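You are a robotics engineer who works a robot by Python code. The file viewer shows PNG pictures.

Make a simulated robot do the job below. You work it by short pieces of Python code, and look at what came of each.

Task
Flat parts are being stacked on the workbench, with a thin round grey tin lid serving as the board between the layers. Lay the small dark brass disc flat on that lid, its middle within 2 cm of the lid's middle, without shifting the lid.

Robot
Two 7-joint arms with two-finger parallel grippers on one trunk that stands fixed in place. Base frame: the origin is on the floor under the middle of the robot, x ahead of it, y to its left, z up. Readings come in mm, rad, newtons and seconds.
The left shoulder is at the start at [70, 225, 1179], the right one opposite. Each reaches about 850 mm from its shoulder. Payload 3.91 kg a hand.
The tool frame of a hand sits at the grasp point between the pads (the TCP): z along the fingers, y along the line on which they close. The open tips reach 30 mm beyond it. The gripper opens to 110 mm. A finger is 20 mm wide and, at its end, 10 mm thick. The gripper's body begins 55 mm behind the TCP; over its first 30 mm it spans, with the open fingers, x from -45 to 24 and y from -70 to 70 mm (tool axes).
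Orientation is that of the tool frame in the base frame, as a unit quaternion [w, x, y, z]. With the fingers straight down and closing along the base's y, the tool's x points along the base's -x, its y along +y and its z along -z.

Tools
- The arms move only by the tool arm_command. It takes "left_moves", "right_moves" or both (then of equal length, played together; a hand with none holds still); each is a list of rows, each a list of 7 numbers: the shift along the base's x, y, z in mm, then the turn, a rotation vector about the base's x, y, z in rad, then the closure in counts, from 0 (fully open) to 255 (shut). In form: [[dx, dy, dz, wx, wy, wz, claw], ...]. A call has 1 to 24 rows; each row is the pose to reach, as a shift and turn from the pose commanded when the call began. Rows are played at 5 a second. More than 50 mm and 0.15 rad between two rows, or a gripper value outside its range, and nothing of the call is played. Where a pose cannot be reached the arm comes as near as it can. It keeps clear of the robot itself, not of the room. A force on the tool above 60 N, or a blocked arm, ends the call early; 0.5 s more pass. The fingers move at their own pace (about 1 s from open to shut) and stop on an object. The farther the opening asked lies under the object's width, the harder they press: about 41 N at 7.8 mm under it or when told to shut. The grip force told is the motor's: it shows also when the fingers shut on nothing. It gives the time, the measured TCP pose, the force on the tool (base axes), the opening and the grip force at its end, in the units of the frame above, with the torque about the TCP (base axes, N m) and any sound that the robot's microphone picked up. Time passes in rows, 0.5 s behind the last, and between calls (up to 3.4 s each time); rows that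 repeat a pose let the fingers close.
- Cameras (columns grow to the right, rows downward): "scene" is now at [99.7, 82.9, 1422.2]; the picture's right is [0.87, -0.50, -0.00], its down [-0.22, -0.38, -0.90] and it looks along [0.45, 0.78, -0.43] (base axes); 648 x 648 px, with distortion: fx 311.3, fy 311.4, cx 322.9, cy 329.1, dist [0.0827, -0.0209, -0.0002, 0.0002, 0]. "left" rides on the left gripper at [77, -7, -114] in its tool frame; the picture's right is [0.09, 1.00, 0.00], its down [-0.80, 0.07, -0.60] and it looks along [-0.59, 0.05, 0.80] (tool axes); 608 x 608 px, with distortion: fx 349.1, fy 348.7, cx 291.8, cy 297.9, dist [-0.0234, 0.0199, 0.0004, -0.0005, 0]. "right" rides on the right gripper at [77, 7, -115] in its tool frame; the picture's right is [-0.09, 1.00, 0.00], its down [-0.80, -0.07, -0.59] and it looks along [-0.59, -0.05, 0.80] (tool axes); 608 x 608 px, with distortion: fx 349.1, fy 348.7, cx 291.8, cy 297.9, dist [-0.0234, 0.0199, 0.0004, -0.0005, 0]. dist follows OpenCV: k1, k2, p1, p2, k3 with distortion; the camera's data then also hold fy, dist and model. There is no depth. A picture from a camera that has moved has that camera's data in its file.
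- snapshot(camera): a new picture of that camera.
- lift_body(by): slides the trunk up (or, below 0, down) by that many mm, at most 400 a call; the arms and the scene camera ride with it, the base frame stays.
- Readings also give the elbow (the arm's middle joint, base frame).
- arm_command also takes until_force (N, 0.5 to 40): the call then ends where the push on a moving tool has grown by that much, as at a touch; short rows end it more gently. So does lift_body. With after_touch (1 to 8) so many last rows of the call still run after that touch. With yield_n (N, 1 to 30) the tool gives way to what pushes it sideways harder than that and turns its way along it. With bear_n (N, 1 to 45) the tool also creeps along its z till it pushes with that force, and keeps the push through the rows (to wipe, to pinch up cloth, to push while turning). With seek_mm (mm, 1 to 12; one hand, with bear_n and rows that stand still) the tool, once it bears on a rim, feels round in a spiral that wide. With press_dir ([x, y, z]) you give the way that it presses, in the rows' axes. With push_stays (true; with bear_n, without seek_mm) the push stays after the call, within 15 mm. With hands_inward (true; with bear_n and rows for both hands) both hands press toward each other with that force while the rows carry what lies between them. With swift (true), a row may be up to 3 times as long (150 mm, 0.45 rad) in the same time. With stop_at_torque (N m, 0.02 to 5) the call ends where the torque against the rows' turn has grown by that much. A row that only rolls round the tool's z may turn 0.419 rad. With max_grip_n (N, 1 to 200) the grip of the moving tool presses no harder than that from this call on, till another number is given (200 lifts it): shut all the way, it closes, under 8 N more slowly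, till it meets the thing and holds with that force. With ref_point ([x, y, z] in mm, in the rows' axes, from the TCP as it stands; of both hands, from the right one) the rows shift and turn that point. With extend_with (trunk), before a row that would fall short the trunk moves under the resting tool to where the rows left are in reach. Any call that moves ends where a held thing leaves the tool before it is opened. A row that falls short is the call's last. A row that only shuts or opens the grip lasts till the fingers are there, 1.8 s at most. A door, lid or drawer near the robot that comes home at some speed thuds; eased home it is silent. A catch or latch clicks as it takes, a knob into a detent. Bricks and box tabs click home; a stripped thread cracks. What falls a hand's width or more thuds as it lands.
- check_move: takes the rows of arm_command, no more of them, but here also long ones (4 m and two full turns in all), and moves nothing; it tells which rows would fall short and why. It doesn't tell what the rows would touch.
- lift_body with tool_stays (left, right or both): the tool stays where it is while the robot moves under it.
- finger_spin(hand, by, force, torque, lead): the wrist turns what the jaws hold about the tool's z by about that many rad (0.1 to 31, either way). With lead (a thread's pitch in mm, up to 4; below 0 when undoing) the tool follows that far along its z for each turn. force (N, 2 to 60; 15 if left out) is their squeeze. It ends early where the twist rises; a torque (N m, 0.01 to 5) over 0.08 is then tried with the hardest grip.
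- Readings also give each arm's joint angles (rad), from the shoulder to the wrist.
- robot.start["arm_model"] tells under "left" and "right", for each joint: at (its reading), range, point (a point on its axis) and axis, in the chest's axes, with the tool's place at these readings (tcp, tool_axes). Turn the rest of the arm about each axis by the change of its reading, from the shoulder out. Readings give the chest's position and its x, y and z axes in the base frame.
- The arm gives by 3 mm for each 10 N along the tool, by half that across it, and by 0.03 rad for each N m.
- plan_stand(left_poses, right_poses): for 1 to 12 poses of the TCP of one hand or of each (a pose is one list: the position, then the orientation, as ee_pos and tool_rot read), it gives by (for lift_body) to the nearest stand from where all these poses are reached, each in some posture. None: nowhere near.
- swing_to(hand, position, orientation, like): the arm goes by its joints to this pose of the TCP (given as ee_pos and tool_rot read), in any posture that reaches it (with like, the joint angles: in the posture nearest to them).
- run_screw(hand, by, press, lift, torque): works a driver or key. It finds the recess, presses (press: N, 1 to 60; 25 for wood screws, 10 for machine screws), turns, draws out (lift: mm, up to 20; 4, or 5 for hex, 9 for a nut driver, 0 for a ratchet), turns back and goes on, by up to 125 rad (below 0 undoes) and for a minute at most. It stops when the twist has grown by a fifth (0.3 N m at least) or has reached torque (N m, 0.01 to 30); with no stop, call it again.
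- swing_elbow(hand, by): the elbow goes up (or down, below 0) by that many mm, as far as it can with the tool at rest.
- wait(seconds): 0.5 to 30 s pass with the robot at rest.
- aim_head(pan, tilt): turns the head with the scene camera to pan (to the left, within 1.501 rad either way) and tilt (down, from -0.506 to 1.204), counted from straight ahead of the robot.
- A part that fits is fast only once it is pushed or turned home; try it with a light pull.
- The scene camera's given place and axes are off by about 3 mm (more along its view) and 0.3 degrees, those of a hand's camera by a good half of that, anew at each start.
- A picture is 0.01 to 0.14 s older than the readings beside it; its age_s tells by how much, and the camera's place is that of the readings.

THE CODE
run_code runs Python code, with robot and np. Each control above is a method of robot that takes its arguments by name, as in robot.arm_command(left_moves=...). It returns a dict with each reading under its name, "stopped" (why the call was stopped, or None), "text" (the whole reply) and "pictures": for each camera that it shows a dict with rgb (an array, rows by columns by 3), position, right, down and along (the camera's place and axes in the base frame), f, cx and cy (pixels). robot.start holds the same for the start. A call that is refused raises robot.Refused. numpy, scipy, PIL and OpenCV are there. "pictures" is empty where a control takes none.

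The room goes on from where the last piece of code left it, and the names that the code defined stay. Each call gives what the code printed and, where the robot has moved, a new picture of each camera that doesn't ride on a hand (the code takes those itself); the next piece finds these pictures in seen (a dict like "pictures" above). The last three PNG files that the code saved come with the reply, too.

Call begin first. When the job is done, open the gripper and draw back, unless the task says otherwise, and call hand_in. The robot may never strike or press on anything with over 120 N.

Request:
begin()

```text
The code runs in /workdir/runs/start0.
clock: 0.0
left_ee_pos: [354.9, 501.8, 1076.4]
left_tool_rot: [-0.001, 0.0, 1.0, -0.001]
left_contact_force: [0.3, -0.5, -0.6]
left_torque: [0.01, 0.02, 0.02]
left_width: 109.9
left_grip_force: 0.1
left_joint angles: [0.155, 2.292, -0.246, 1.85, -1.299, 0.667, 1.796]
left_elbow: [57.8, 455.6, 1371.7]
right_ee_pos: [373.3, 21.3, 1193.5]
right_tool_rot: [0.0, -0.001, 1.0, -0.001]
right_contact_force: [-0.5, -0.5, -1.5]
right_torque: [0.01, -0.05, 0.0]
right_width: 110.0
right_grip_force: 0.0
right_joint angles: [2.562, 0.145, -1.785, 1.646, -1.461, 0.97, 3.016]
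right_elbow: [236.8, -251.2, 1426.8]
trunk travel left (down, up): [-674.0, 266.0]
chest position: [3.2, 1.7, 1178.8]
chest axes: [[1.0, 0.0, -0.0029], [0.0, 1.0, -0.0021], [0.0029, 0.0021, 1.0]]
head pan, tilt: [1.052, 0.445]
at 0 s; pictures: scene
```

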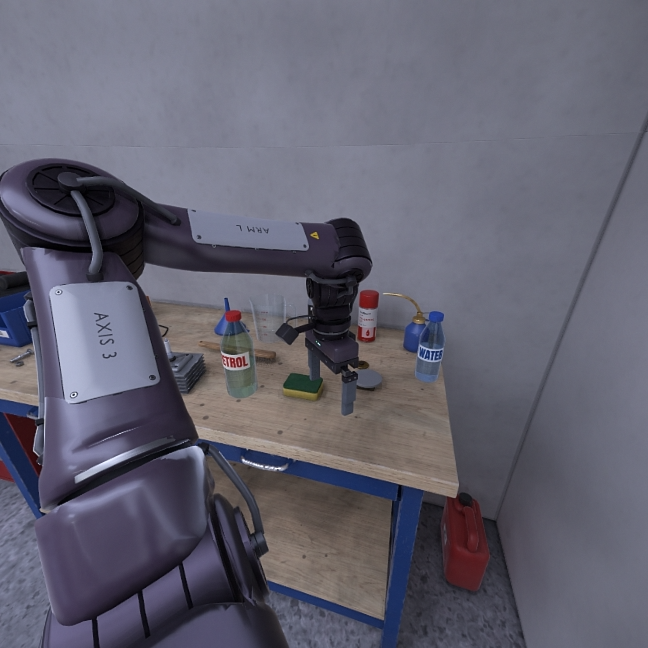

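```python
from PIL import Image
import cv2
print(robot.start.keys())
print(robot.start['arm_model'])
def save(p,name,crop=None,scale=1):
    im=Image.fromarray(p['rgb'])
    if crop: im=im.crop(crop)
    if scale!=1: im=im.resize((int(im.width*scale),int(im.height*scale)),Image.LANCZOS)
    im.save(name)
r=robot.snapshot(camera='left'); pl=r['pictures']['left']; save(pl,'l.png',scale=1.5)
print({k:v for k,v in pl.items() if k!='rgb'})
s0=robot.start['pictures']['scene']
print({k:v for k,v in s0.items() if k!='rgb'})
save(s0,'s.png',crop=(200,260,480,460),scale=4)
```

```text
dict_keys(['stopped', 'text', 'clock', 'left_ee_pos', 'left_tool_rot', 'left_contact_force', 'left_torque', 'left_width', 'left_grip_force', 'left_joint angles', 'left_elbow', 'right_ee_pos', 'right_tool_rot', 'right_contact_force', 'right_torque', 'right_width', 'right_grip_force', 'right_joint angles', 'right_elbow', 'trunk travel left (down, up)', 'chest position', 'chest axes', 'head pan, tilt', 'pictures', 'arm_model'])
{'left': {'at': [0.15446, 2.29214, -0.24574, 1.8497, -1.29852, 0.66654, 1.79594], 'range': [[-1.15192, 2.96706], [-0.40143, 2.56563], [-2.56563, 2.56563], [0.03491, 2.51327], [-1.46608, 1.46608], [-2.00713, 2.00713], [-3.00197, 3.00197]], 'point': [[66.6, 152.5, 0.7], [66.6, 222.5, 0.8], [57.3, 290.0, 59.7], [55.3, 450.6, 196.4], [337.2, 451.1, 149.9], [347.8, 496.5, 91.1], [348.0, 496.6, 36.1]], 'axis': [[0.0, -1.0, -0.0021], [0.9876, -0.0003, 0.1567], [0.1035, -0.7495, -0.6539], [-0.1261, 0.6422, -0.7561], [-0.1721, -0.7648, -0.6209], [-0.9749, 0.2226, -0.004], [-0.0046, -0.0023, 1.0]], 'slides': [False, False, False, False, False, False, False], 'tcp': [348.7, 496.9, -98.9], 'tool_axes': [[-1.0, -0.0007, -0.0046], [-0.0007, 1.0, 0.0023], [0.0046, 0.0023, -1.0]]}, 'right': {'at':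 [2.56232, 0.14573, -1.78582, 1.64619, -1.46067, 0.9697, 3.01575], 'range': [[-1.15192, 2.96706], [-0.40143, 2.56563], [-2.56563, 2.56563], [0.03491, 2.51327], [-1.46608, 1.46608], [-2.00713, 2.00713], [-3.00197, 3.00197]], 'point': [[66.6, -157.5, 0.1], [66.6, -227.5, -0.1], [115.2, -240.7, 74.5], [233.5, -252.2, 248.8], [305.9, 24.2, 248.8], [367.5, 16.6, 206.7], [367.8, 16.7, 151.7]], 'axis': [[0.0, -1.0, -0.0021], [0.8385, 0.0011, -0.545], [0.5392, -0.1469, 0.8293], [-0.8022, 0.21, 0.5588], [0.557, -0.0737, 0.8273], [0.1254, 0.9921, 0.0039], [0.005, 0.0033, -1.0]], 'slides': [False, False, False, False, False, False, False], 'tcp': [368.4, 17.2, 16.7], 'tool_axes': [[-1.0, 0.0, -0.005], [-0.0001, 1.0, 0.0033], [0.005, 0.0033, -1.0]]}}
{'position': array([ 276.7,  495.9, 1191. ]), 'right': array([-8.770e-02,  9.962e-01, -5.000e-04]), 'down': array([0.8027, 0.0709, 0.5922]), 'along': array([ 0.5899,  0.0515, -0.8058]), 'f': 349.1, 'cx': 291.8, 'cy': 297.9, 'fy': 348.7, 'dist': array([-0.0234,  0.0199,  0.0004, -0.0005,  0.    ]), 'model': 'radial', 'age_s': 0.018}
{'position': array([  99.7,   82.9, 1422.2]), 'right': array([ 0.8684, -0.4959, -0.0014]), 'down': array([-0.2159, -0.3754, -0.9013]), 'along': array([ 0.4465,  0.783 , -0.4331]), 'f': 311.3, 'cx': 322.9, 'cy': 329.1, 'fy': 311.4, 'dist': array([ 0.0827, -0.0209, -0.0002,  0.0002,  0.    ]), 'model': 'radial', 'age_s': 0.034}
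at 0 s; pictures: l.png, s.png
```

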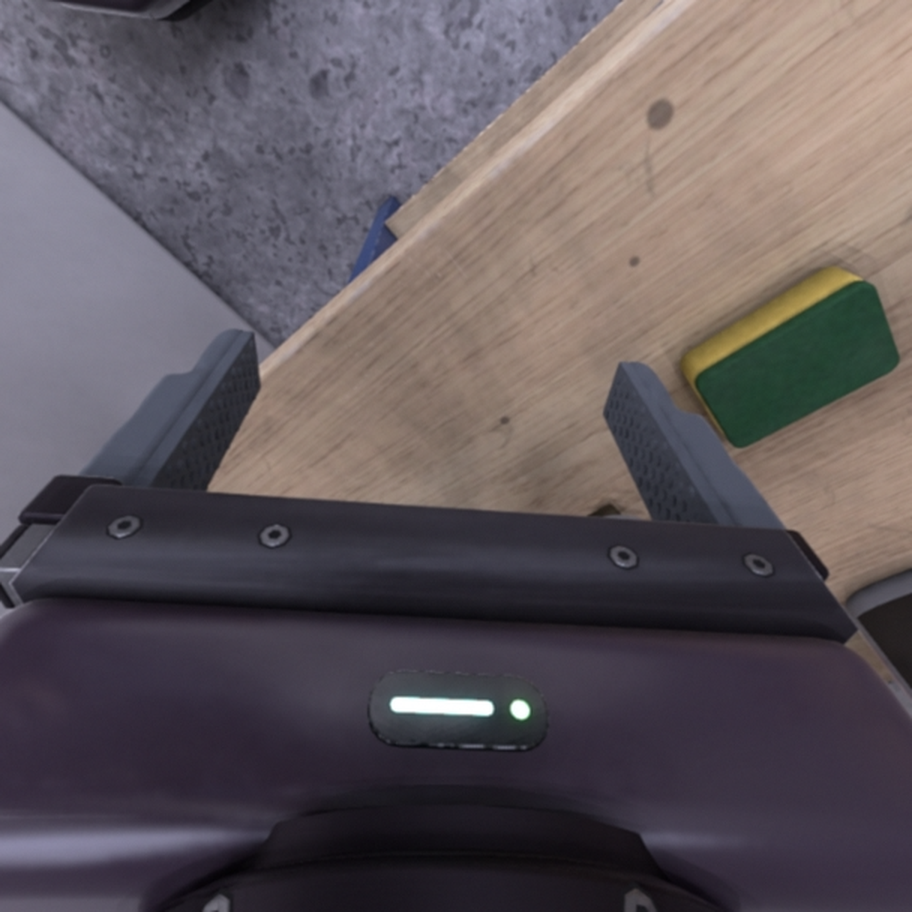

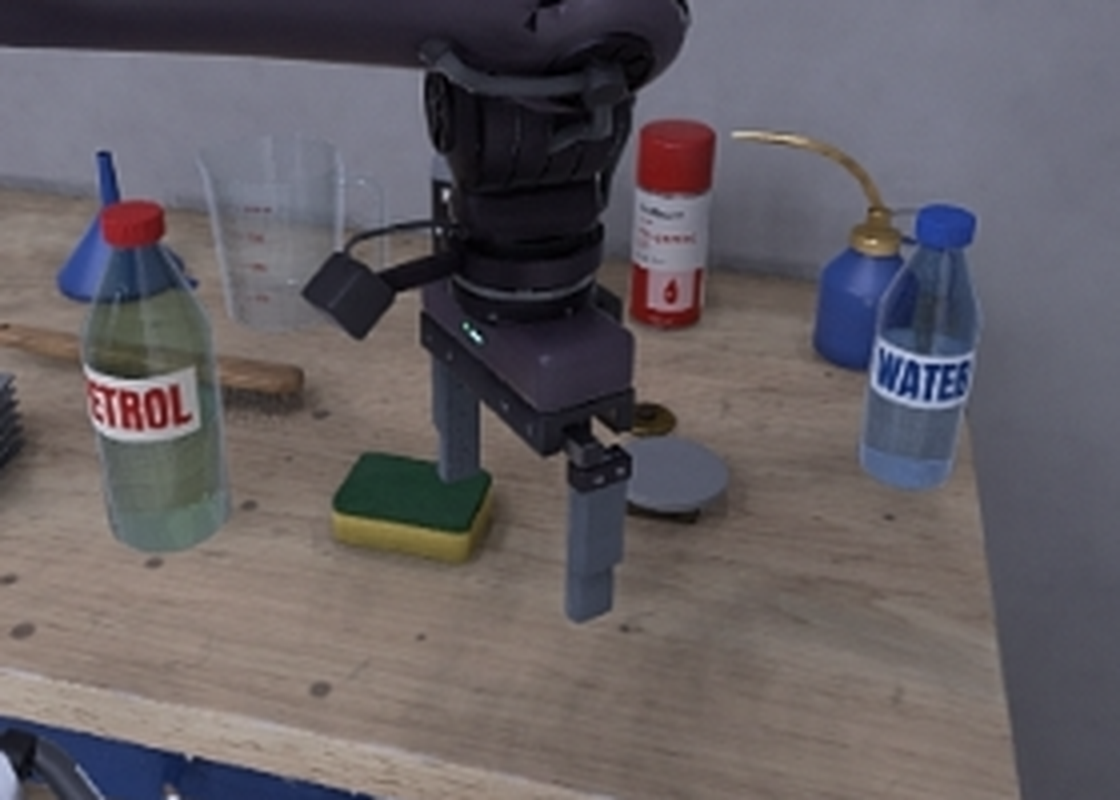

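```python
def ray(p,u,v):
    K=np.array([[p['f'],0,p['cx']],[0,p.get('fy',p['f']),p['cy']],[0,0,1.]])
    n=cv2.undistortPoints(np.array([[[u,v]]],float),K,np.array(p['dist'],float))[0,0]
    d=np.array(p['right'])*n[0]+np.array(p['down'])*n[1]+np.array(p['along'])
    return np.array(p['position'],float),d/np.linalg.norm(d)
def onz(p,u,v,z):
    o,d=ray(p,u,v); return o+d*(z-o[2])/d[2]
def tri(*obs):
    A=np.zeros((3,3));b=np.zeros(3);rs=[]
    for p,u,v in obs:
        o,d=ray(p,u,v);M=np.eye(3)-np.outer(d,d);A+=M;b+=M@o;rs.append((o,M))
    x=np.linalg.solve(A,b)
    return x,[round(float(np.linalg.norm(M@(x-o))),1) for o,M in rs]
def proj(p,X):
    X=np.atleast_2d(np.array(X,float))-p['position']
    c=np.stack([X@p['right'],X@p['down'],X@p['along']],1)
    K=np.array([[p['f'],0,p['cx']],[0,p.get('fy',p['f']),p['cy']],[0,0,1.]])
    return cv2.projectPoints(c,np.zeros(3),np.zeros(3),K,np.array(p['dist'],float))[0][:,0]
np.set_printoptions(precision=2,suppress=True)
S=lambda u,v:(s0,200+u/4-.4,260+v/4-.4)
L=lambda u,v:(pl,u/1.5,v/1.5)
print(tri(S(320,689),L(659,114)))
print(tri(S(421,637),L(634,261)))
print(tri(S(626,628),L(505,422)))
print(tri(S(468,532),L(700,378)))
for z in (880,900,920):
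    print(z,onz(*S(675,473),z+15),onz(*S(650,418),z),onz(*S(905,470),z),onz(*S(665,318),z),onz(*S(165,525),z))
```

```text
(array([284.06, 601.2 , 903.65]), [2.0, 2.0])
(array([351.14, 608.94, 905.64]), [1.3, 1.3])
(array([462.02, 556.49, 904.19]), [0.5, 0.5])
(array([408.01, 657.74, 927.84]), [0.5, 0.5])
880 [594.97 682.15 895.  ] [638.89 771.48 880.  ] [762.17 617.86 880.  ] [755.68 907.2  880.  ] [257.07 828.48 880.  ]
900 [576.18 659.41 915.  ] [619.   746.08 900.  ] [737.74 598.13 900.  ] [731.49 876.79 900.  ] [251.27 800.98 900.  ]
920 [557.39 636.68 935.  ] [599.11 720.68 920.  ] [713.3 578.4 920. ] [707.29 846.39 920.  ] [245.46 773.48 920.  ]
at 0 s; pictures: none, as the robot has not moved
```

```python
from scipy.spatial.transform import Rotation as R
def qR(q): return R.from_quat([q[1],q[2],q[3],q[0]])
def Rq(r): q=r.as_quat(); return [q[3],q[0],q[1],q[2]]
R0=qR([0,0,1,0])
def yaw(a): return R.from_euler('z',a,degrees=True)*R0
cmd={'p':np.array([354.9,501.8,1076.4]),'R':qR(robot.start['left_tool_rot']),'g':0}
def rows_to(p,Rt=None,g=None,step=30,rstep=0.1,hold=0):
    d=np.array(p,float)-cmd['p']; Rt=cmd['R'] if Rt is None else Rt
    w=(Rt*cmd['R'].inv()).as_rotvec(); g=cmd['g'] if g is None else g
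    n=int(max(1,np.ceil(np.linalg.norm(d)/step),np.ceil(np.linalg.norm(w)/rstep)))
    rows=[list(map(float,np.r_[d*i/n,w*i/n,g])) for i in range(1,n+1)]
    return rows+[rows[-1]]*hold,Rt,g
def brief(r):
    print('stopped',r['stopped'],'pos',r['left_ee_pos'],'rot',r['left_tool_rot'],'F',r['left_contact_force'],'T',r['left_torque'],'w',r['left_width'],'gf',r['left_grip_force'])
def go(p,Rt=None,g=None,step=30,rstep=0.1,hold=0,**kw):
    rows,Rt,g=rows_to(p,Rt,g,step,rstep,hold)
    r=robot.arm_command(left_moves=rows,**kw)
    cmd['g']=g
    if r['stopped']:
        cmd['p']=np.array(r['left_ee_pos']); cmd['R']=qR(r['left_tool_rot'])
    else:
        cmd['p']=np.array(p,float); cmd['R']=Rt
    brief(r)
    return r
for a in (0,30,45,60,90):
    print(a,robot.plan_stand(left_poses=[[615,741,930]+Rq(yaw(a)),[615,741,1000]+Rq(yaw(a)),[572,655,950]+Rq(yaw(a))])['text'])
rows,_,_=rows_to([520,620,1076],yaw(50))
print(robot.check_move(left_moves=rows)['text'])
```

```text
0 by: None
30 by: None
45 by: None
60 by: None
90 by: None
every row is in reach
at 0 s; pictures: scene
```

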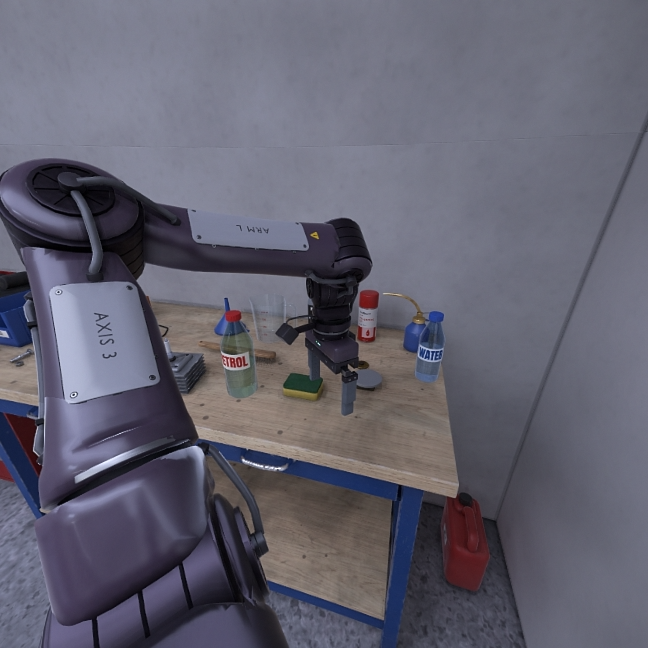

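```python
r=go([520,620,1076],yaw(50))
print(r['text'])
p1=robot.snapshot(camera='left')['pictures']['left']; save(p1,'l.png',scale=1.5)
```

```text
stopped None pos [519.8, 619.9, 1074.6] rot [0.001, -0.422, 0.907, -0.001] F [-0.7, -0.6, 0.1] T [-0.01, 0.0, -0.01] w 109.9 gf 0.0
clock: 3.0
left_ee_pos: [519.8, 619.9, 1074.6]
left_tool_rot: [0.001, -0.422, 0.907, -0.001]
left_contact_force: [-0.7, -0.6, 0.1]
left_torque: [-0.01, 0.0, -0.01]
left_width: 109.9
left_grip_force: 0.0
left_joint angles: [-0.944, 2.524, -0.065, 0.642, -1.164, 1.255, 2.309]
left_elbow: [280.9, 400.3, 1304.5]
right_ee_pos: [372.9, 21.6, 1193.7]
right_tool_rot: [-0.001, -0.001, 1.0, -0.001]
right_contact_force: [-0.7, -0.5, -0.5]
right_torque: [0.01, -0.06, 0.02]
right_width: 110.0
right_grip_force: 0.0
right_joint angles: [2.562, 0.147, -1.782, 1.649, -1.463, 0.97, 3.019]
right_elbow: [235.5, -249.5, 1429.0]
left joints allow a turn about the tool's z of: [5.76, -0.873]
trunk travel left (down, up): [-674.0, 266.0]
chest position: [4.9, 3.3, 1179.0]
chest axes: [[1.0, 0.0, -0.0037], [0.0, 1.0, -0.0022], [0.0037, 0.0022, 1.0]]
head pan, tilt: [1.052, 0.445]
at 3 s; pictures: scene, l.png
```

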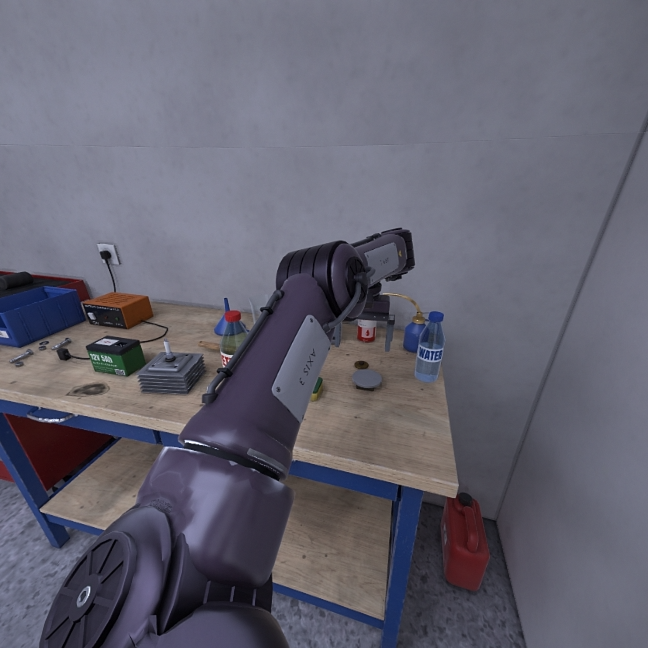

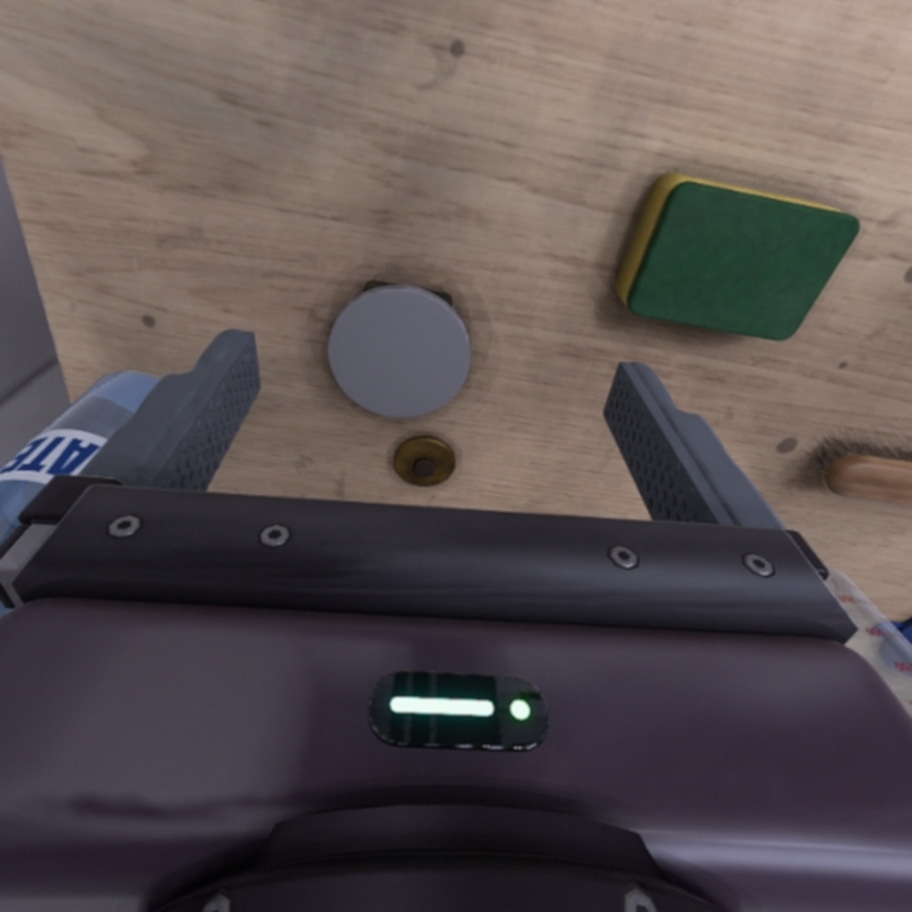

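```python
s1=seen['scene']
save(p1,'l.png',crop=(200,170,340,340),scale=6)
save(s1,'s.png',crop=(335,345,405,405),scale=14)
```

```text
at 3 s; pictures: l.png, s.png
```

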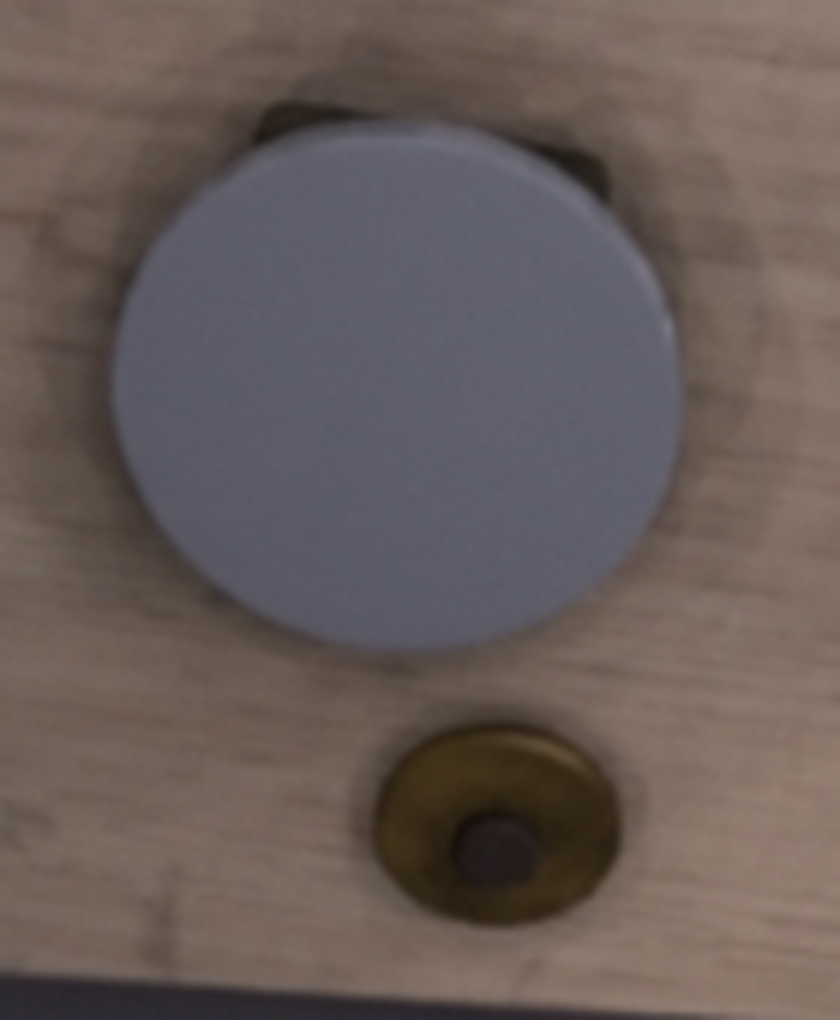

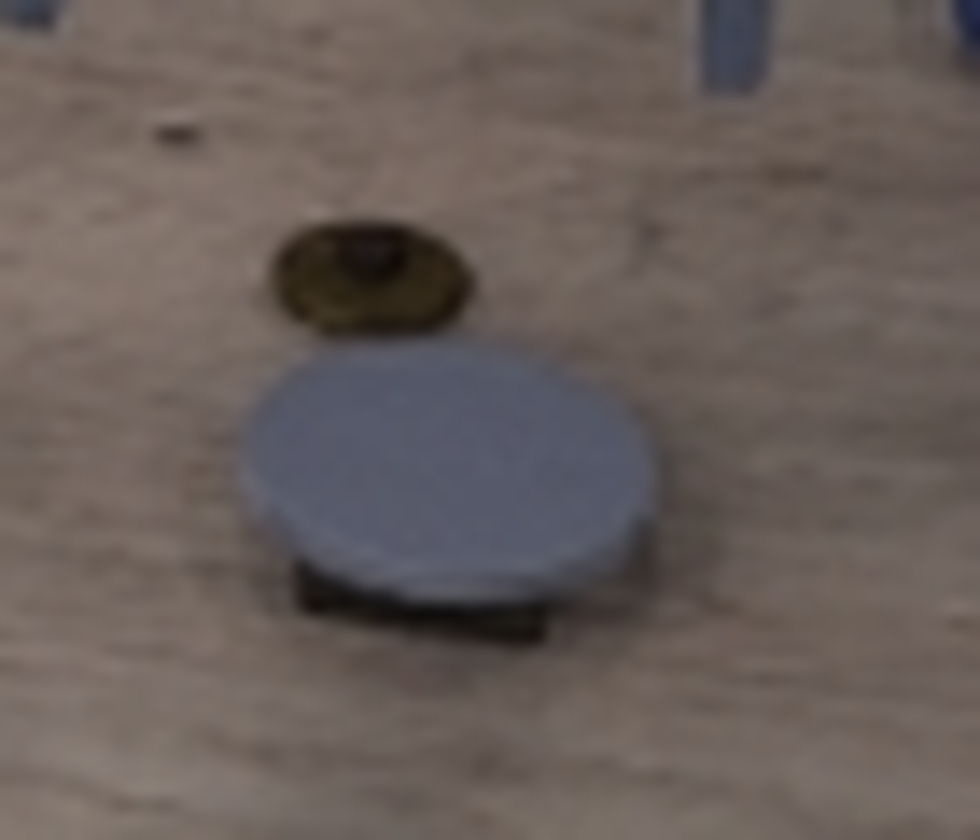

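```python
S=lambda u,v:(s1,335+u/14-.5,345+v/14-.5)
L=lambda u,v:(p1,200+u/6-.5,170+v/6-.5)
print('lid',tri(S(450,465),L(398,392)))
print('disc',tri(S(372,277),L(498,828)))
print('knob',tri(S(370,250),L(497,853)))
print('sq',tri(S(545,642),L(268,102)),tri(S(298,610),L(607,155)))
for z in (905,910,915,920):
    print(z,'lid',np.linalg.norm(onz(*L(113,380),z)-onz(*L(683,400),z)),'disc',np.linalg.norm(onz(*L(374,822),z)-onz(*L(622,828),z)),'knob',np.linalg.norm(onz(*L(455,853),z)-onz(*L(540,853),z)))
print(tri((pl,505/1.5,422/1.5),(p1,457/1.5,48/1.5)))
```

```text
lid (array([568.14, 654.1 , 921.76]), [1.3, 1.3])
disc (array([607.64, 732.93, 910.2 ]), [1.6, 1.6])
knob (array([607.28, 733.08, 917.1 ]), [2.0, 2.0])
sq (array([561.53, 614.41, 907.1 ]), [1.0, 1.0]) (array([528.  , 648.08, 904.85]), [1.4, 1.4])
905 lid 85.16306450530678 disc 42.85668148515558 knob 14.839050242876818
910 lid 83.66949971215864 disc 42.105073602217026 knob 14.57880734138838
915 lid 82.17593491901059 disc 41.353465719278404 knob 14.318564439899749
920 lid 80.68237012586236 disc 40.601857836339946 knob 14.058321538411247
(array([465.47, 557.75, 899.57]), [0.3, 0.3])
at 3 s; pictures: none, as the robot has not moved
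```

```python
def ori(a,t):
    # yaw a; fingers lean forward (away from the robot) by t degrees
    return R.from_euler('z',a,degrees=True)*R.from_euler('y',-t,degrees=True)*R0
print(ori(50,10).as_matrix())
for t in (0,5,10,15,20,25,30):
    Rt=ori(45,t); tip=np.array([608,733,903.]); tcp=tip-30*Rt.as_matrix()[:,2]
    ps=robot.plan_stand(left_poses=[list(tcp)+Rq(Rt)])['text']
    d=tcp-cmd['p']; w=(Rt*cmd['R'].inv()).as_rotvec()
    print(t,ps,'|',robot.check_move(left_moves=[list(map(float,np.r_[d,w,0]))])['text'])
```

```text
[[-0.63 -0.77  0.11]
 [-0.75  0.64  0.13]
 [-0.17  0.   -0.98]]
0 by: None | left hand would fall short: row 1 (row 1: joint 1, 7 at its end (1 is at the shoulder); short by 127.0 mm and 0.052 rad; no clear posture reaches the last pose from here; with extend_with the robot looks for a place from which the rows are in reach)
5 by: None | left hand would fall short: row 1 (row 1: joint 1, 7 at its end (1 is at the shoulder); short by 115.0 mm and 0.07 rad; no clear posture reaches the last pose from here; with extend_with the robot looks for a place from which the rows are in reach)
10 by: None | left hand would fall short: row 1 (row 1: joint 1, 7 at its end (1 is at the shoulder); short by 100.0 mm and 0.105 rad; no clear posture reaches the last pose from here; with extend_with the robot looks for a place from which the rows are in reach)
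15 by: None | left hand would fall short: row 1 (row 1: joint 1, 7 at its end (1 is at the shoulder); short by 81.0 mm and 0.105 rad; no clear posture reaches the last pose from here; it does with the tool turned by [0.367, -0.367, 0.0] rad about the base axes; with extend_with the robot looks for a place from which the rows are in reach)
20 by: None | left hand would fall short: row 1 (row 1: joint 1, 7 at its end (1 is at the shoulder); short by 58.0 mm and 0.105 rad; the last pose is in reach with the trunk moved by -50.0 mm; with extend_with the robot looks for a place from which the rows are in reach)
25 by: None | left hand would fall short: row 1 (row 1: joint 1, 7 at its end (1 is at the shoulder); short by 35.0 mm and 0.07 rad; another posture of the arm reaches the last pose; with extend_with the robot looks for a place from which the rows are in reach)
30 by: None | left hand would fall short: row 1 (row 1: joint 1, 7 at its end (1 is at the shoulder); short by 13.0 mm and 0.035 rad; another posture of the arm reaches the last pose; with extend_with the robot looks for a place from which the rows are in reach)
at 3 s; pictures: scene
```

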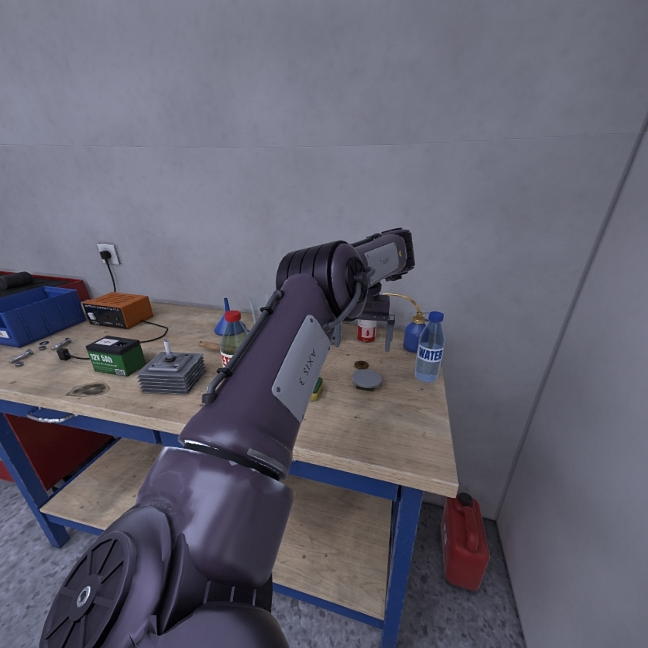

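```python
from scipy.optimize import least_squares
M=robot.start['arm_model']['left']
q0=np.array(M['at']);PT=np.array(M['point']);AX=np.array(M['axis']);AX/=np.linalg.norm(AX,axis=1)[:,None];RG=np.array(M['range'])
def fk(q,chest=(4.9,3.3,1179)):
    Rc=np.eye(3);t=np.zeros(3);pts=[]
    for i in range(7):
        pts.append(Rc@PT[i]+t)
        Ri=R.from_rotvec(AX[i]*(q[i]-q0[i])).as_matrix()
        t=t+Rc@(PT[i]-Ri@PT[i]);Rc=Rc@Ri
    C=np.array([[1.0, 0.0, -0.0037], [0.0, 1.0, -0.0022], [0.0037, 0.0022, 1.0]]).T
    return C@(Rc@np.array(M['tcp'])+t)+chest, C@Rc@np.array(M['tool_axes']).T, np.array(pts)@C.T+chest
qn=np.array(r['left_joint angles']); print(fk(qn))
def ik(p,Rt,qi,dz=0,w=3.):
    ch=np.array([4.9,3.3,1179+dz]); mid=RG.mean(1); half=(RG[:,1]-RG[:,0])/2
    def f(q):
        a,b,_=fk(q,ch)
        return np.r_[a-p,300*R.from_matrix(b@Rt.as_matrix().T).as_rotvec(),w*((q-mid)/half)**4]
    s=least_squares(f,np.clip(qi,RG[:,0]+1e-3,RG[:,1]-1e-3),bounds=(RG[:,0],RG[:,1]))
    return s.x,np.linalg.norm(s.fun[:6]),fk(s.x,ch)[2]
for dz in (0,-60,-120):
  for t in (20,25,30,35,40):
    Rt=ori(45,t); tip=np.array([608,733,912.]); tcp=tip-30*Rt.as_matrix()[:,2]
    q,e,pts=ik(tcp,Rt,qn,dz)
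    print(dz,t,q,round(e,1),'elbow',pts[3],'wrist',pts[5])
```

```text
(array([ 517.31,  619.32, 1079.  ]), array([[-0.64, -0.77,  0.01],
       [-0.77,  0.64,  0.  ],
       [-0.01, -0.  , -1.  ]]), array([[  71.5 ,  155.8 , 1179.12],
       [  71.46,  225.8 , 1179.09],
       [ 130.99,  277.95, 1222.09],
       [ 280.78,  400.61, 1305.75],
       [ 525.25,  547.85, 1292.08],
       [ 515.92,  618.64, 1269.  ],
       [ 516.27,  618.79, 1214.  ]]))
0 20 [-1.15  2.39 -0.15  0.71 -0.17  0.76  3.  ] 30.5 elbow [ 278.48  432.24 1249.4 ] wrist [ 527.54  659.97 1124.82]
0 25 [-1.15  2.39 -0.15  0.74 -0.17  0.66  3.  ] 18.0 elbow [ 278.13  432.66 1249.22] wrist [ 526.31  655.98 1115.29]
0 30 [-1.15  2.38 -0.12  0.77 -0.19  0.55  2.98] 6.6 elbow [ 276.62  434.4  1248.46] wrist [ 524.38  651.25 1104.12]
0 35 [-1.15  2.27  0.19  0.8  -0.44  0.36  2.68] 0.3 elbow [ 258.2   453.34 1240.52] wrist [ 518.49  643.6  1092.28]
0 40 [-1.12  2.17  0.33  0.9  -0.5   0.16  2.56] 0.1 elbow [ 237.57  469.27 1238.67] wrist [ 507.87  632.94 1080.56]
-60 20 [-1.15  2.42 -0.18  0.56 -0.18  0.93  3.  ] 16.5 elbow [ 282.74  427.18 1191.38] wrist [ 539.75  668.3  1119.7 ]
-60 25 [-1.15  2.42 -0.17  0.59 -0.18  0.84  3.  ] 2.5 elbow [ 282.73  427.21 1191.34] wrist [ 539.93  665.52 1111.54]
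-60 30 [-1.12  2.32  0.22  0.63 -0.61  0.59  2.57] 0.2 elbow [ 267.54  441.9  1191.71] wrist [ 530.02  655.09 1102.52]
-60 35 [-1.04  2.23  0.34  0.78 -0.67  0.35  2.47] 0.1 elbow [ 244.25  458.74 1198.46] wrist [ 518.64  643.71 1092.21]
-60 40 [-0.97  2.15  0.37  0.91 -0.65  0.16  2.44] 0.1 elbow [ 222.91  472.63 1200.07] wrist [ 507.91  632.97 1080.53]
-120 20 [-1.15  2.44 -0.21  0.41 -0.19  1.1   3.  ] 10.6 elbow [ 285.61  423.61 1132.78] wrist [ 545.16  672.02 1117.85]
-120 25 [-1.14  2.43 -0.06  0.44 -0.43  0.97  2.77] 0.3 elbow [ 285.42  422.7  1135.72] wrist [ 541.93  667.03 1111.34]
-120 30 [-1.03  2.37  0.15  0.58 -0.68  0.69  2.52] 0.2 elbow [ 268.48  432.68 1152.93] wrist [ 530.03  655.11 1102.49]
-120 35 [-0.95  2.26  0.35  0.72 -0.8   0.41  2.38] 0.1 elbow [ 242.85  452.12 1158.21] wrist [ 518.65  643.72 1092.19]
-120 40 [-0.87  2.17  0.42  0.87 -0.8   0.19  2.34] 0.1 elbow [ 217.17  469.6  1157.82] wrist [ 507.92  632.98 1080.52]
at 3 s; pictures: none, as the robot has not moved
```

```python
r=go([535,650,1076],ori(45,30))
p2=robot.snapshot(camera='left')['pictures']['left']; save(p2,'l2.png',scale=1.5)
r=robot.lift_body(by=-70); print(r['text'])
cmd['p']=cmd['p']+[0,0,-70]
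p3=robot.snapshot(camera='left')['pictures']['left']; save(p3,'l3.png',scale=1.5)
```

```text
stopped None pos [532.6, 648.8, 1077.0] rot [0.237, -0.368, 0.893, 0.1] F [0.2, -0.1, -0.1] T [0.0, 0.02, -0.03] w 109.9 gf 0.1
clock: 6.8
left_ee_pos: [532.3, 649.5, 1006.2]
left_tool_rot: [0.237, -0.368, 0.893, 0.1]
left_contact_force: [-0.5, -0.2, 0.0]
left_torque: [-0.02, 0.03, 0.01]
left_width: 109.9
left_grip_force: 0.1
left_joint angles: [-0.435, 2.159, 0.164, 1.255, -1.018, 0.229, 2.433]
left_elbow: [159.5, 472.1, 1252.2]
right_ee_pos: [375.0, 22.4, 1123.9]
right_tool_rot: [-0.001, -0.001, 1.0, -0.001]
right_contact_force: [-0.2, -0.9, 0.1]
right_torque: [0.03, 0.01, 0.01]
right_width: 110.0
right_grip_force: 0.1
right_joint angles: [2.566, 0.147, -1.787, 1.649, -1.459, 0.974, 3.018]
right_elbow: [239.1, -249.1, 1357.1]
trunk travel left (down, up): [-604.0, 336.0]
chest position: [2.1, 2.2, 1109.6]
chest axes: [[1.0, 0.0, -0.0032], [0.0, 1.0, -0.0023], [0.0032, 0.0023, 1.0]]
head pan, tilt: [1.052, 0.445]
at 7 s; pictures: scene, l2.png, l3.png
```

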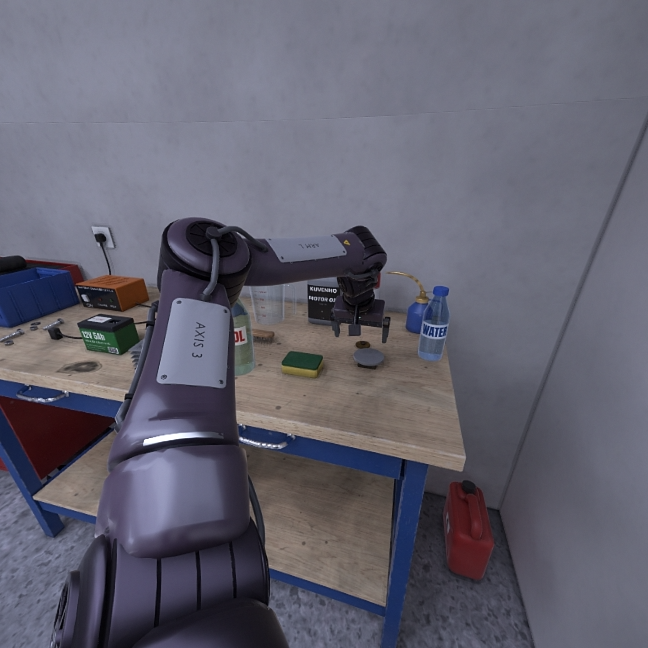

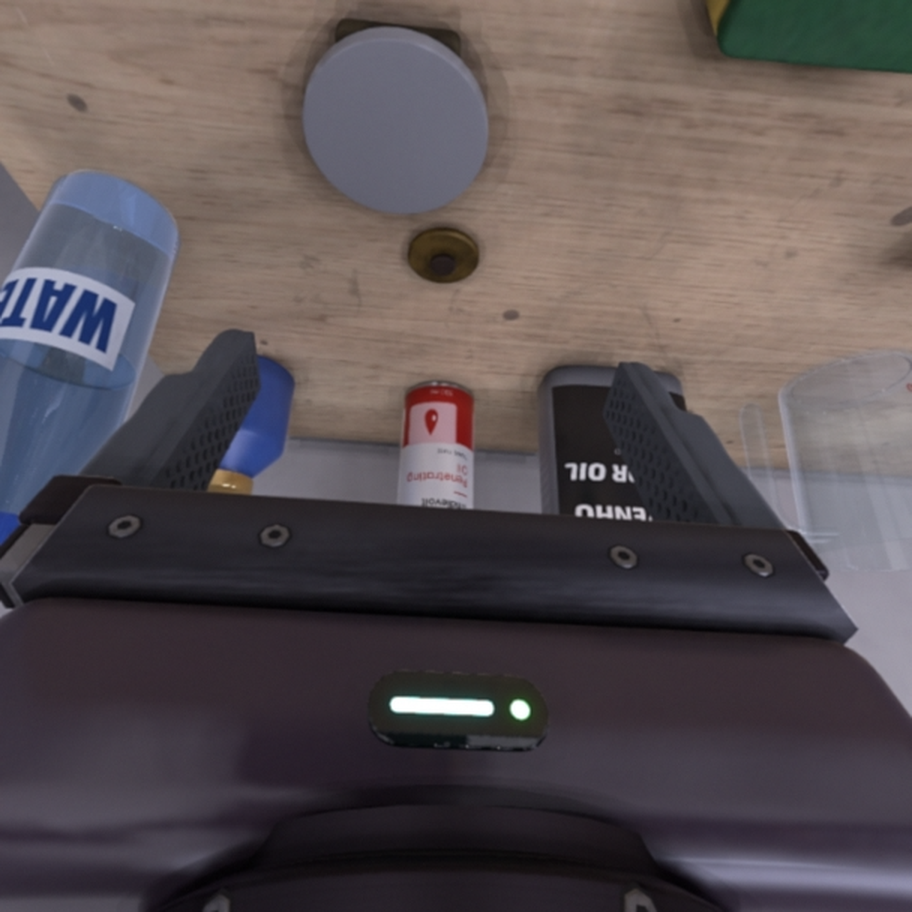

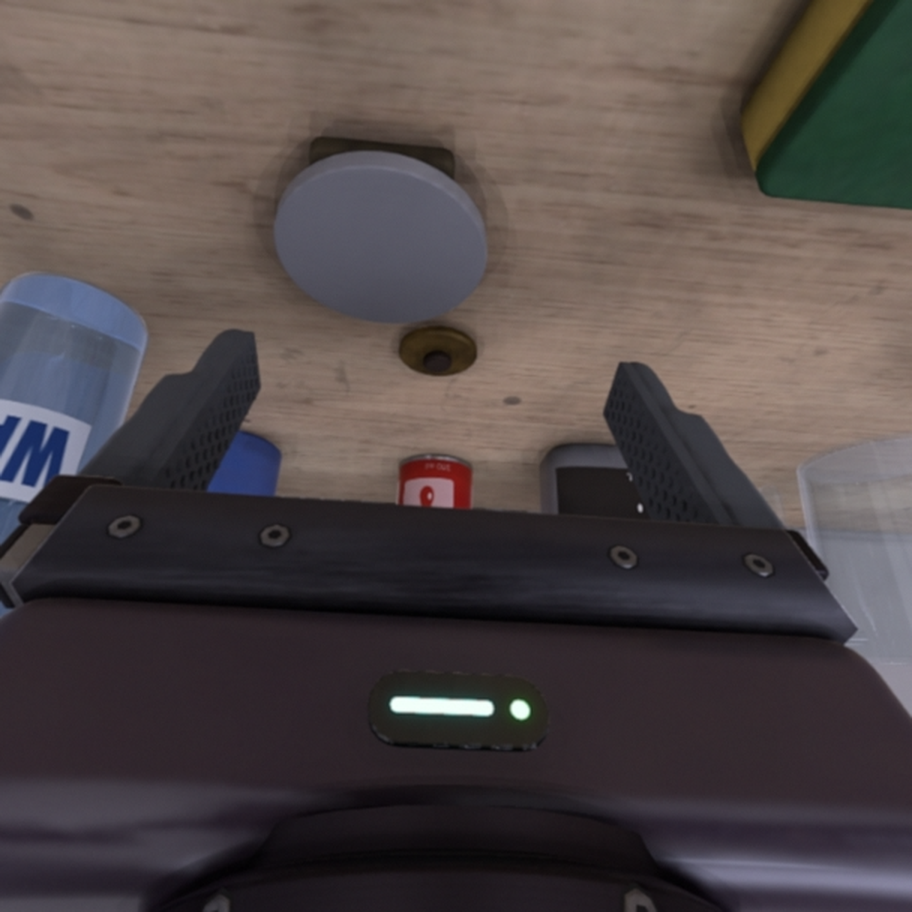

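```python
s2=seen['scene']
r=go([572,697,975],ori(45,30),step=20,hold=1)
p4=robot.snapshot(camera='left')['pictures']['left']; save(p4,'l4.png',scale=1.5)
print(r['left_joint angles'])
uv=proj(p4,[607,733,908])[0]; print(uv)
c4=(int(uv[0])-60,int(uv[1])-50,int(uv[0])+60,int(uv[1])+50); print(c4)
save(p4,'l4z.png',crop=c4,scale=8)
```

```text
stopped None pos [570.6, 695.9, 975.8] rot [0.24, -0.369, 0.892, 0.099] F [0.7, -0.4, 0.4] T [-0.01, -0.02, -0.02] w 109.9 gf 0.0
[-0.775, 2.229, 0.239, 0.934, -0.852, 0.389, 2.417]
[291.28 219.11]
(231, 169, 351, 269)
at 8 s; pictures: scene, l4.png, l4z.png
```

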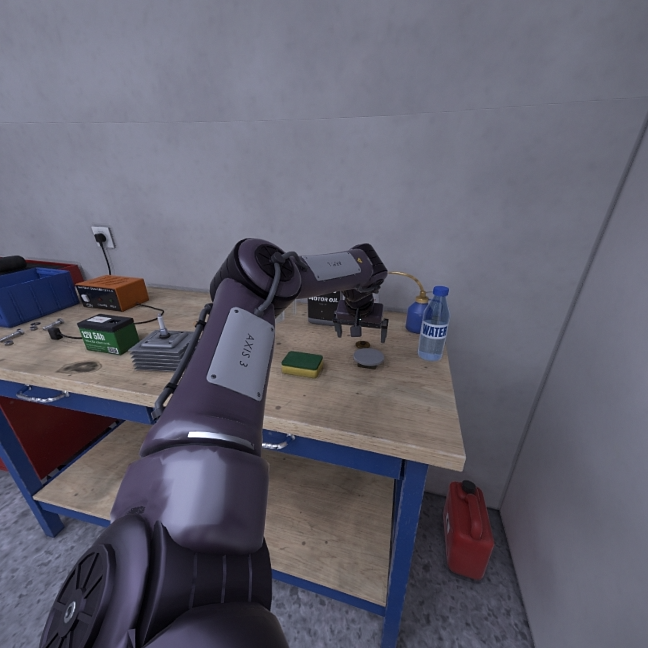

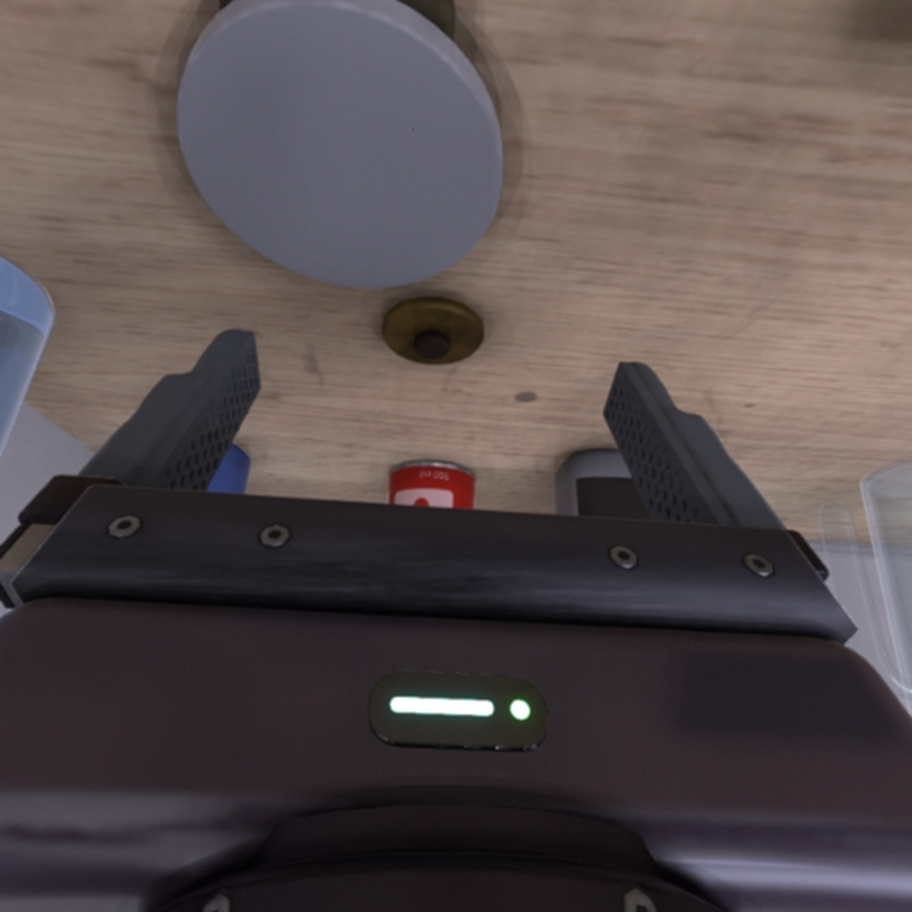

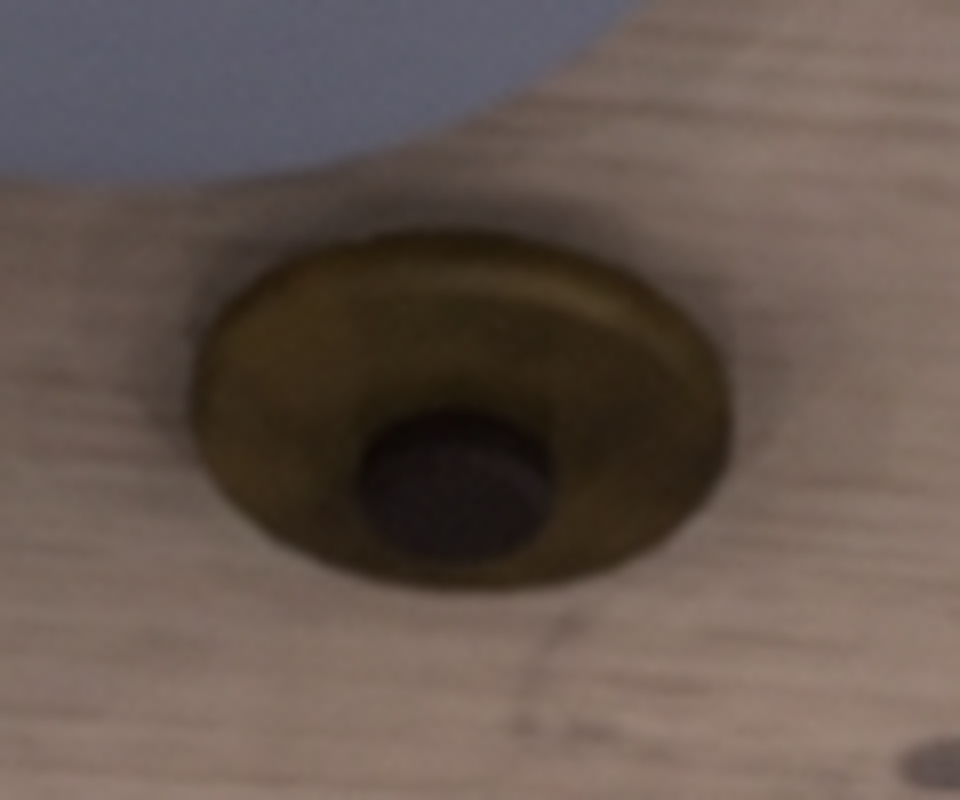

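```python
def outline(p,X,kind):
    im=cv2.resize(p['rgb'],None,fx=4,fy=4,interpolation=cv2.INTER_CUBIC).astype(float)
    im=cv2.GaussianBlur(im,(0,0),2.5)
    if kind=='lid': m=(im[...,2]-im[...,0]>-2)&(im[...,2]>65)
    else: m=(im[...,2]<55)
    m=cv2.morphologyEx(m.astype(np.uint8),cv2.MORPH_OPEN,np.ones((7,7),np.uint8))
    n,lab=cv2.connectedComponents(m)
    u,v=(proj(p,X)[0]+.5)*4
    mm=(lab==lab[int(v),int(u)]).astype(np.uint8)
    c=max(cv2.findContours(mm,cv2.RETR_EXTERNAL,cv2.CHAIN_APPROX_NONE)[0],key=len)[:,0]
    c=(c+.5)/4-.5
    return c[c[:,1]>2]
TH=np.linspace(0,2*np.pi,120,endpoint=False)
def circ(x,y,z,rad): return np.c_[x+rad*np.cos(TH),y+rad*np.sin(TH),np.full(len(TH),z)]
def fitcyl(views,x0,fixh=None):
    A=np.linspace(0,2*np.pi,36,endpoint=False);D=np.c_[np.cos(A),np.sin(A)]
    def f(x):
        res=[]
        for p,c in views:
            h=x[4] if fixh is None else fixh
            uv=proj(p,np.r_[circ(x[0],x[1],x[2],x[3]),circ(x[0],x[1],x[2]-h,x[3])])
            k=c[(c@D.T).argmax(0),1]>4
            res.append(((uv@D.T).max(0)-(c@D.T).max(0))[k])
        return np.concatenate(res)
    s=least_squares(f,x0,loss='soft_l1',diff_step=1e-5)
    return s.x,np.sqrt(np.mean(s.fun**2))
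V=[p1,p2,p3,p4]
lv=[(p,outline(p,[568,654,920],'lid')) for p in V]
dv=[(p,outline(p,[607,733,908],'disc')) for p in V]
lidfit=fitcyl(lv,[568,654,920,40,3]);print(lidfit)
discfit=fitcyl(dv,[607,733,908,21,4]);print(discfit)
print(tri((p1,200+497/6-.5,170+856/6-.5),(p4,231+453/8-.5,169+505/8-.5),(p3,437/1.5-.2,363/1.5-.2),(p2,443/1.5-.2,266/1.5-.2)))
print('knot',tri((p2,511/1.5,315/1.5),(p3,512/1.5,401/1.5),(p4,526/1.5,397/1.5)))
print('knot',tri((p1,149/1.5,321/1.5),(p2,77/1.5,102/1.5),(p3,22/1.5,212/1.5)))
ims=[]
for p,c in [lv[0],lv[3],dv[0],dv[3]]:
    im=cv2.resize(p['rgb'],None,fx=4,fy=4,interpolation=cv2.INTER_CUBIC)
    for u,v in c[::6]: cv2.circle(im,(int(u*4+1.5),int(v*4+1.5)),1,(255,0,0),-1)
    a=np.maximum((c.min(0)*4-30).astype(int),0);b=(c.max(0)*4+30).astype(int)
    ims.append(cv2.resize(im[a[1]:b[1],a[0]:b[0]],(450,400)))
Image.fromarray(np.vstack([np.hstack(ims[:2]),np.hstack(ims[2:])])).save('o.png')
```

```text
(array([572.87, 658.  , 920.32,  40.24,   8.97]), np.float64(1.2980089301834163))
(array([612.53, 735.76, 906.33,  21.75,   5.17]), np.float64(1.2497473352663677))
(array([611.84, 736.16, 912.37]), [0.7, 1.1, 1.4, 1.0])
knot (array([615.93, 816.57, 898.36]), [0.1, 0.9, 1.0])
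knot (array([685.43, 560.73, 900.11]), [0.4, 0.7, 0.4])
at 8 s; pictures: o.png
```

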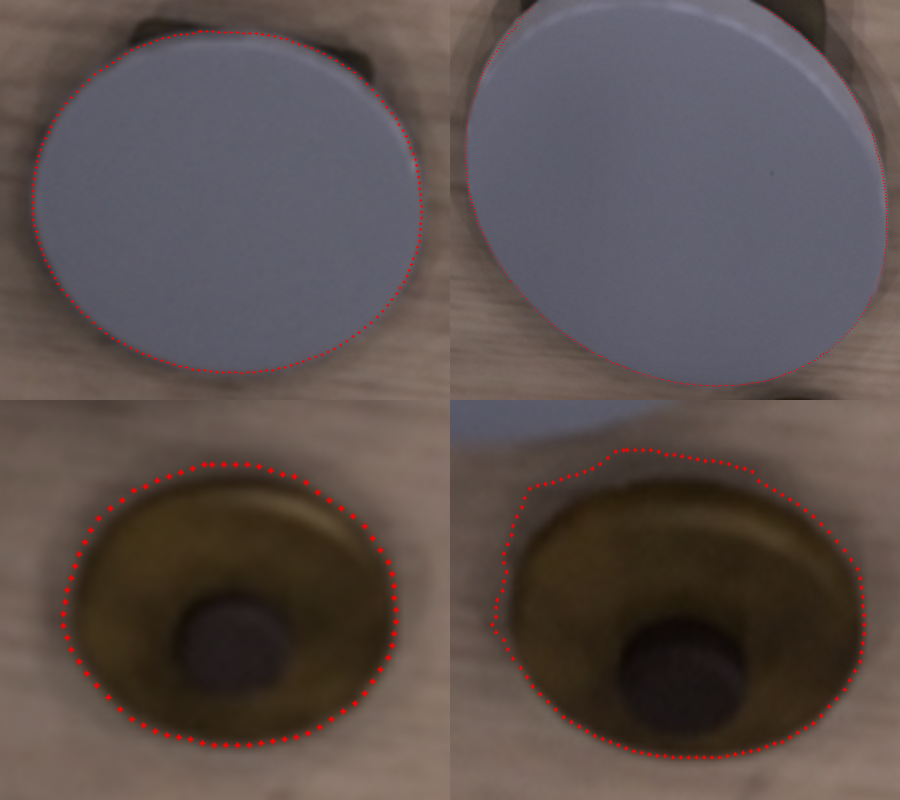

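```python
def savez(p,name,crop,scale,gam=0.7,flip=True):
    a=(255*(p['rgb']/255.)**gam).astype(np.uint8)
    im=Image.fromarray(a).crop(crop); im=im.resize((int(im.width*scale),int(im.height*scale)),Image.BICUBIC)
    if flip: im=im.rotate(180)
    im.save(name)
savez(p3,'a.png',(170,75,340,260),5)
savez(seen['scene'],'b.png',(345,332,395,377),18,flip=False)
for uv in [(668,173),(617,283),(632,310),(790,340),(858,222)]:
    print(onz(p1,uv[0]/1.5,uv[1]/1.5,905),onz(p1,uv[0]/1.5,uv[1]/1.5,928))
```

```text
[407.76 657.8  905.  ] [413.17 649.71 928.  ]
[450.65 694.64 905.  ] [452.6  683.59 928.  ]
[449.96 714.08 905.  ] [451.96 701.46 928.  ]
[380.17 784.96 905.  ] [387.81 766.61 928.  ]
[335.63 735.84 905.  ] [346.86 721.46 928.  ]
at 8 s; pictures: a.png, b.png
```

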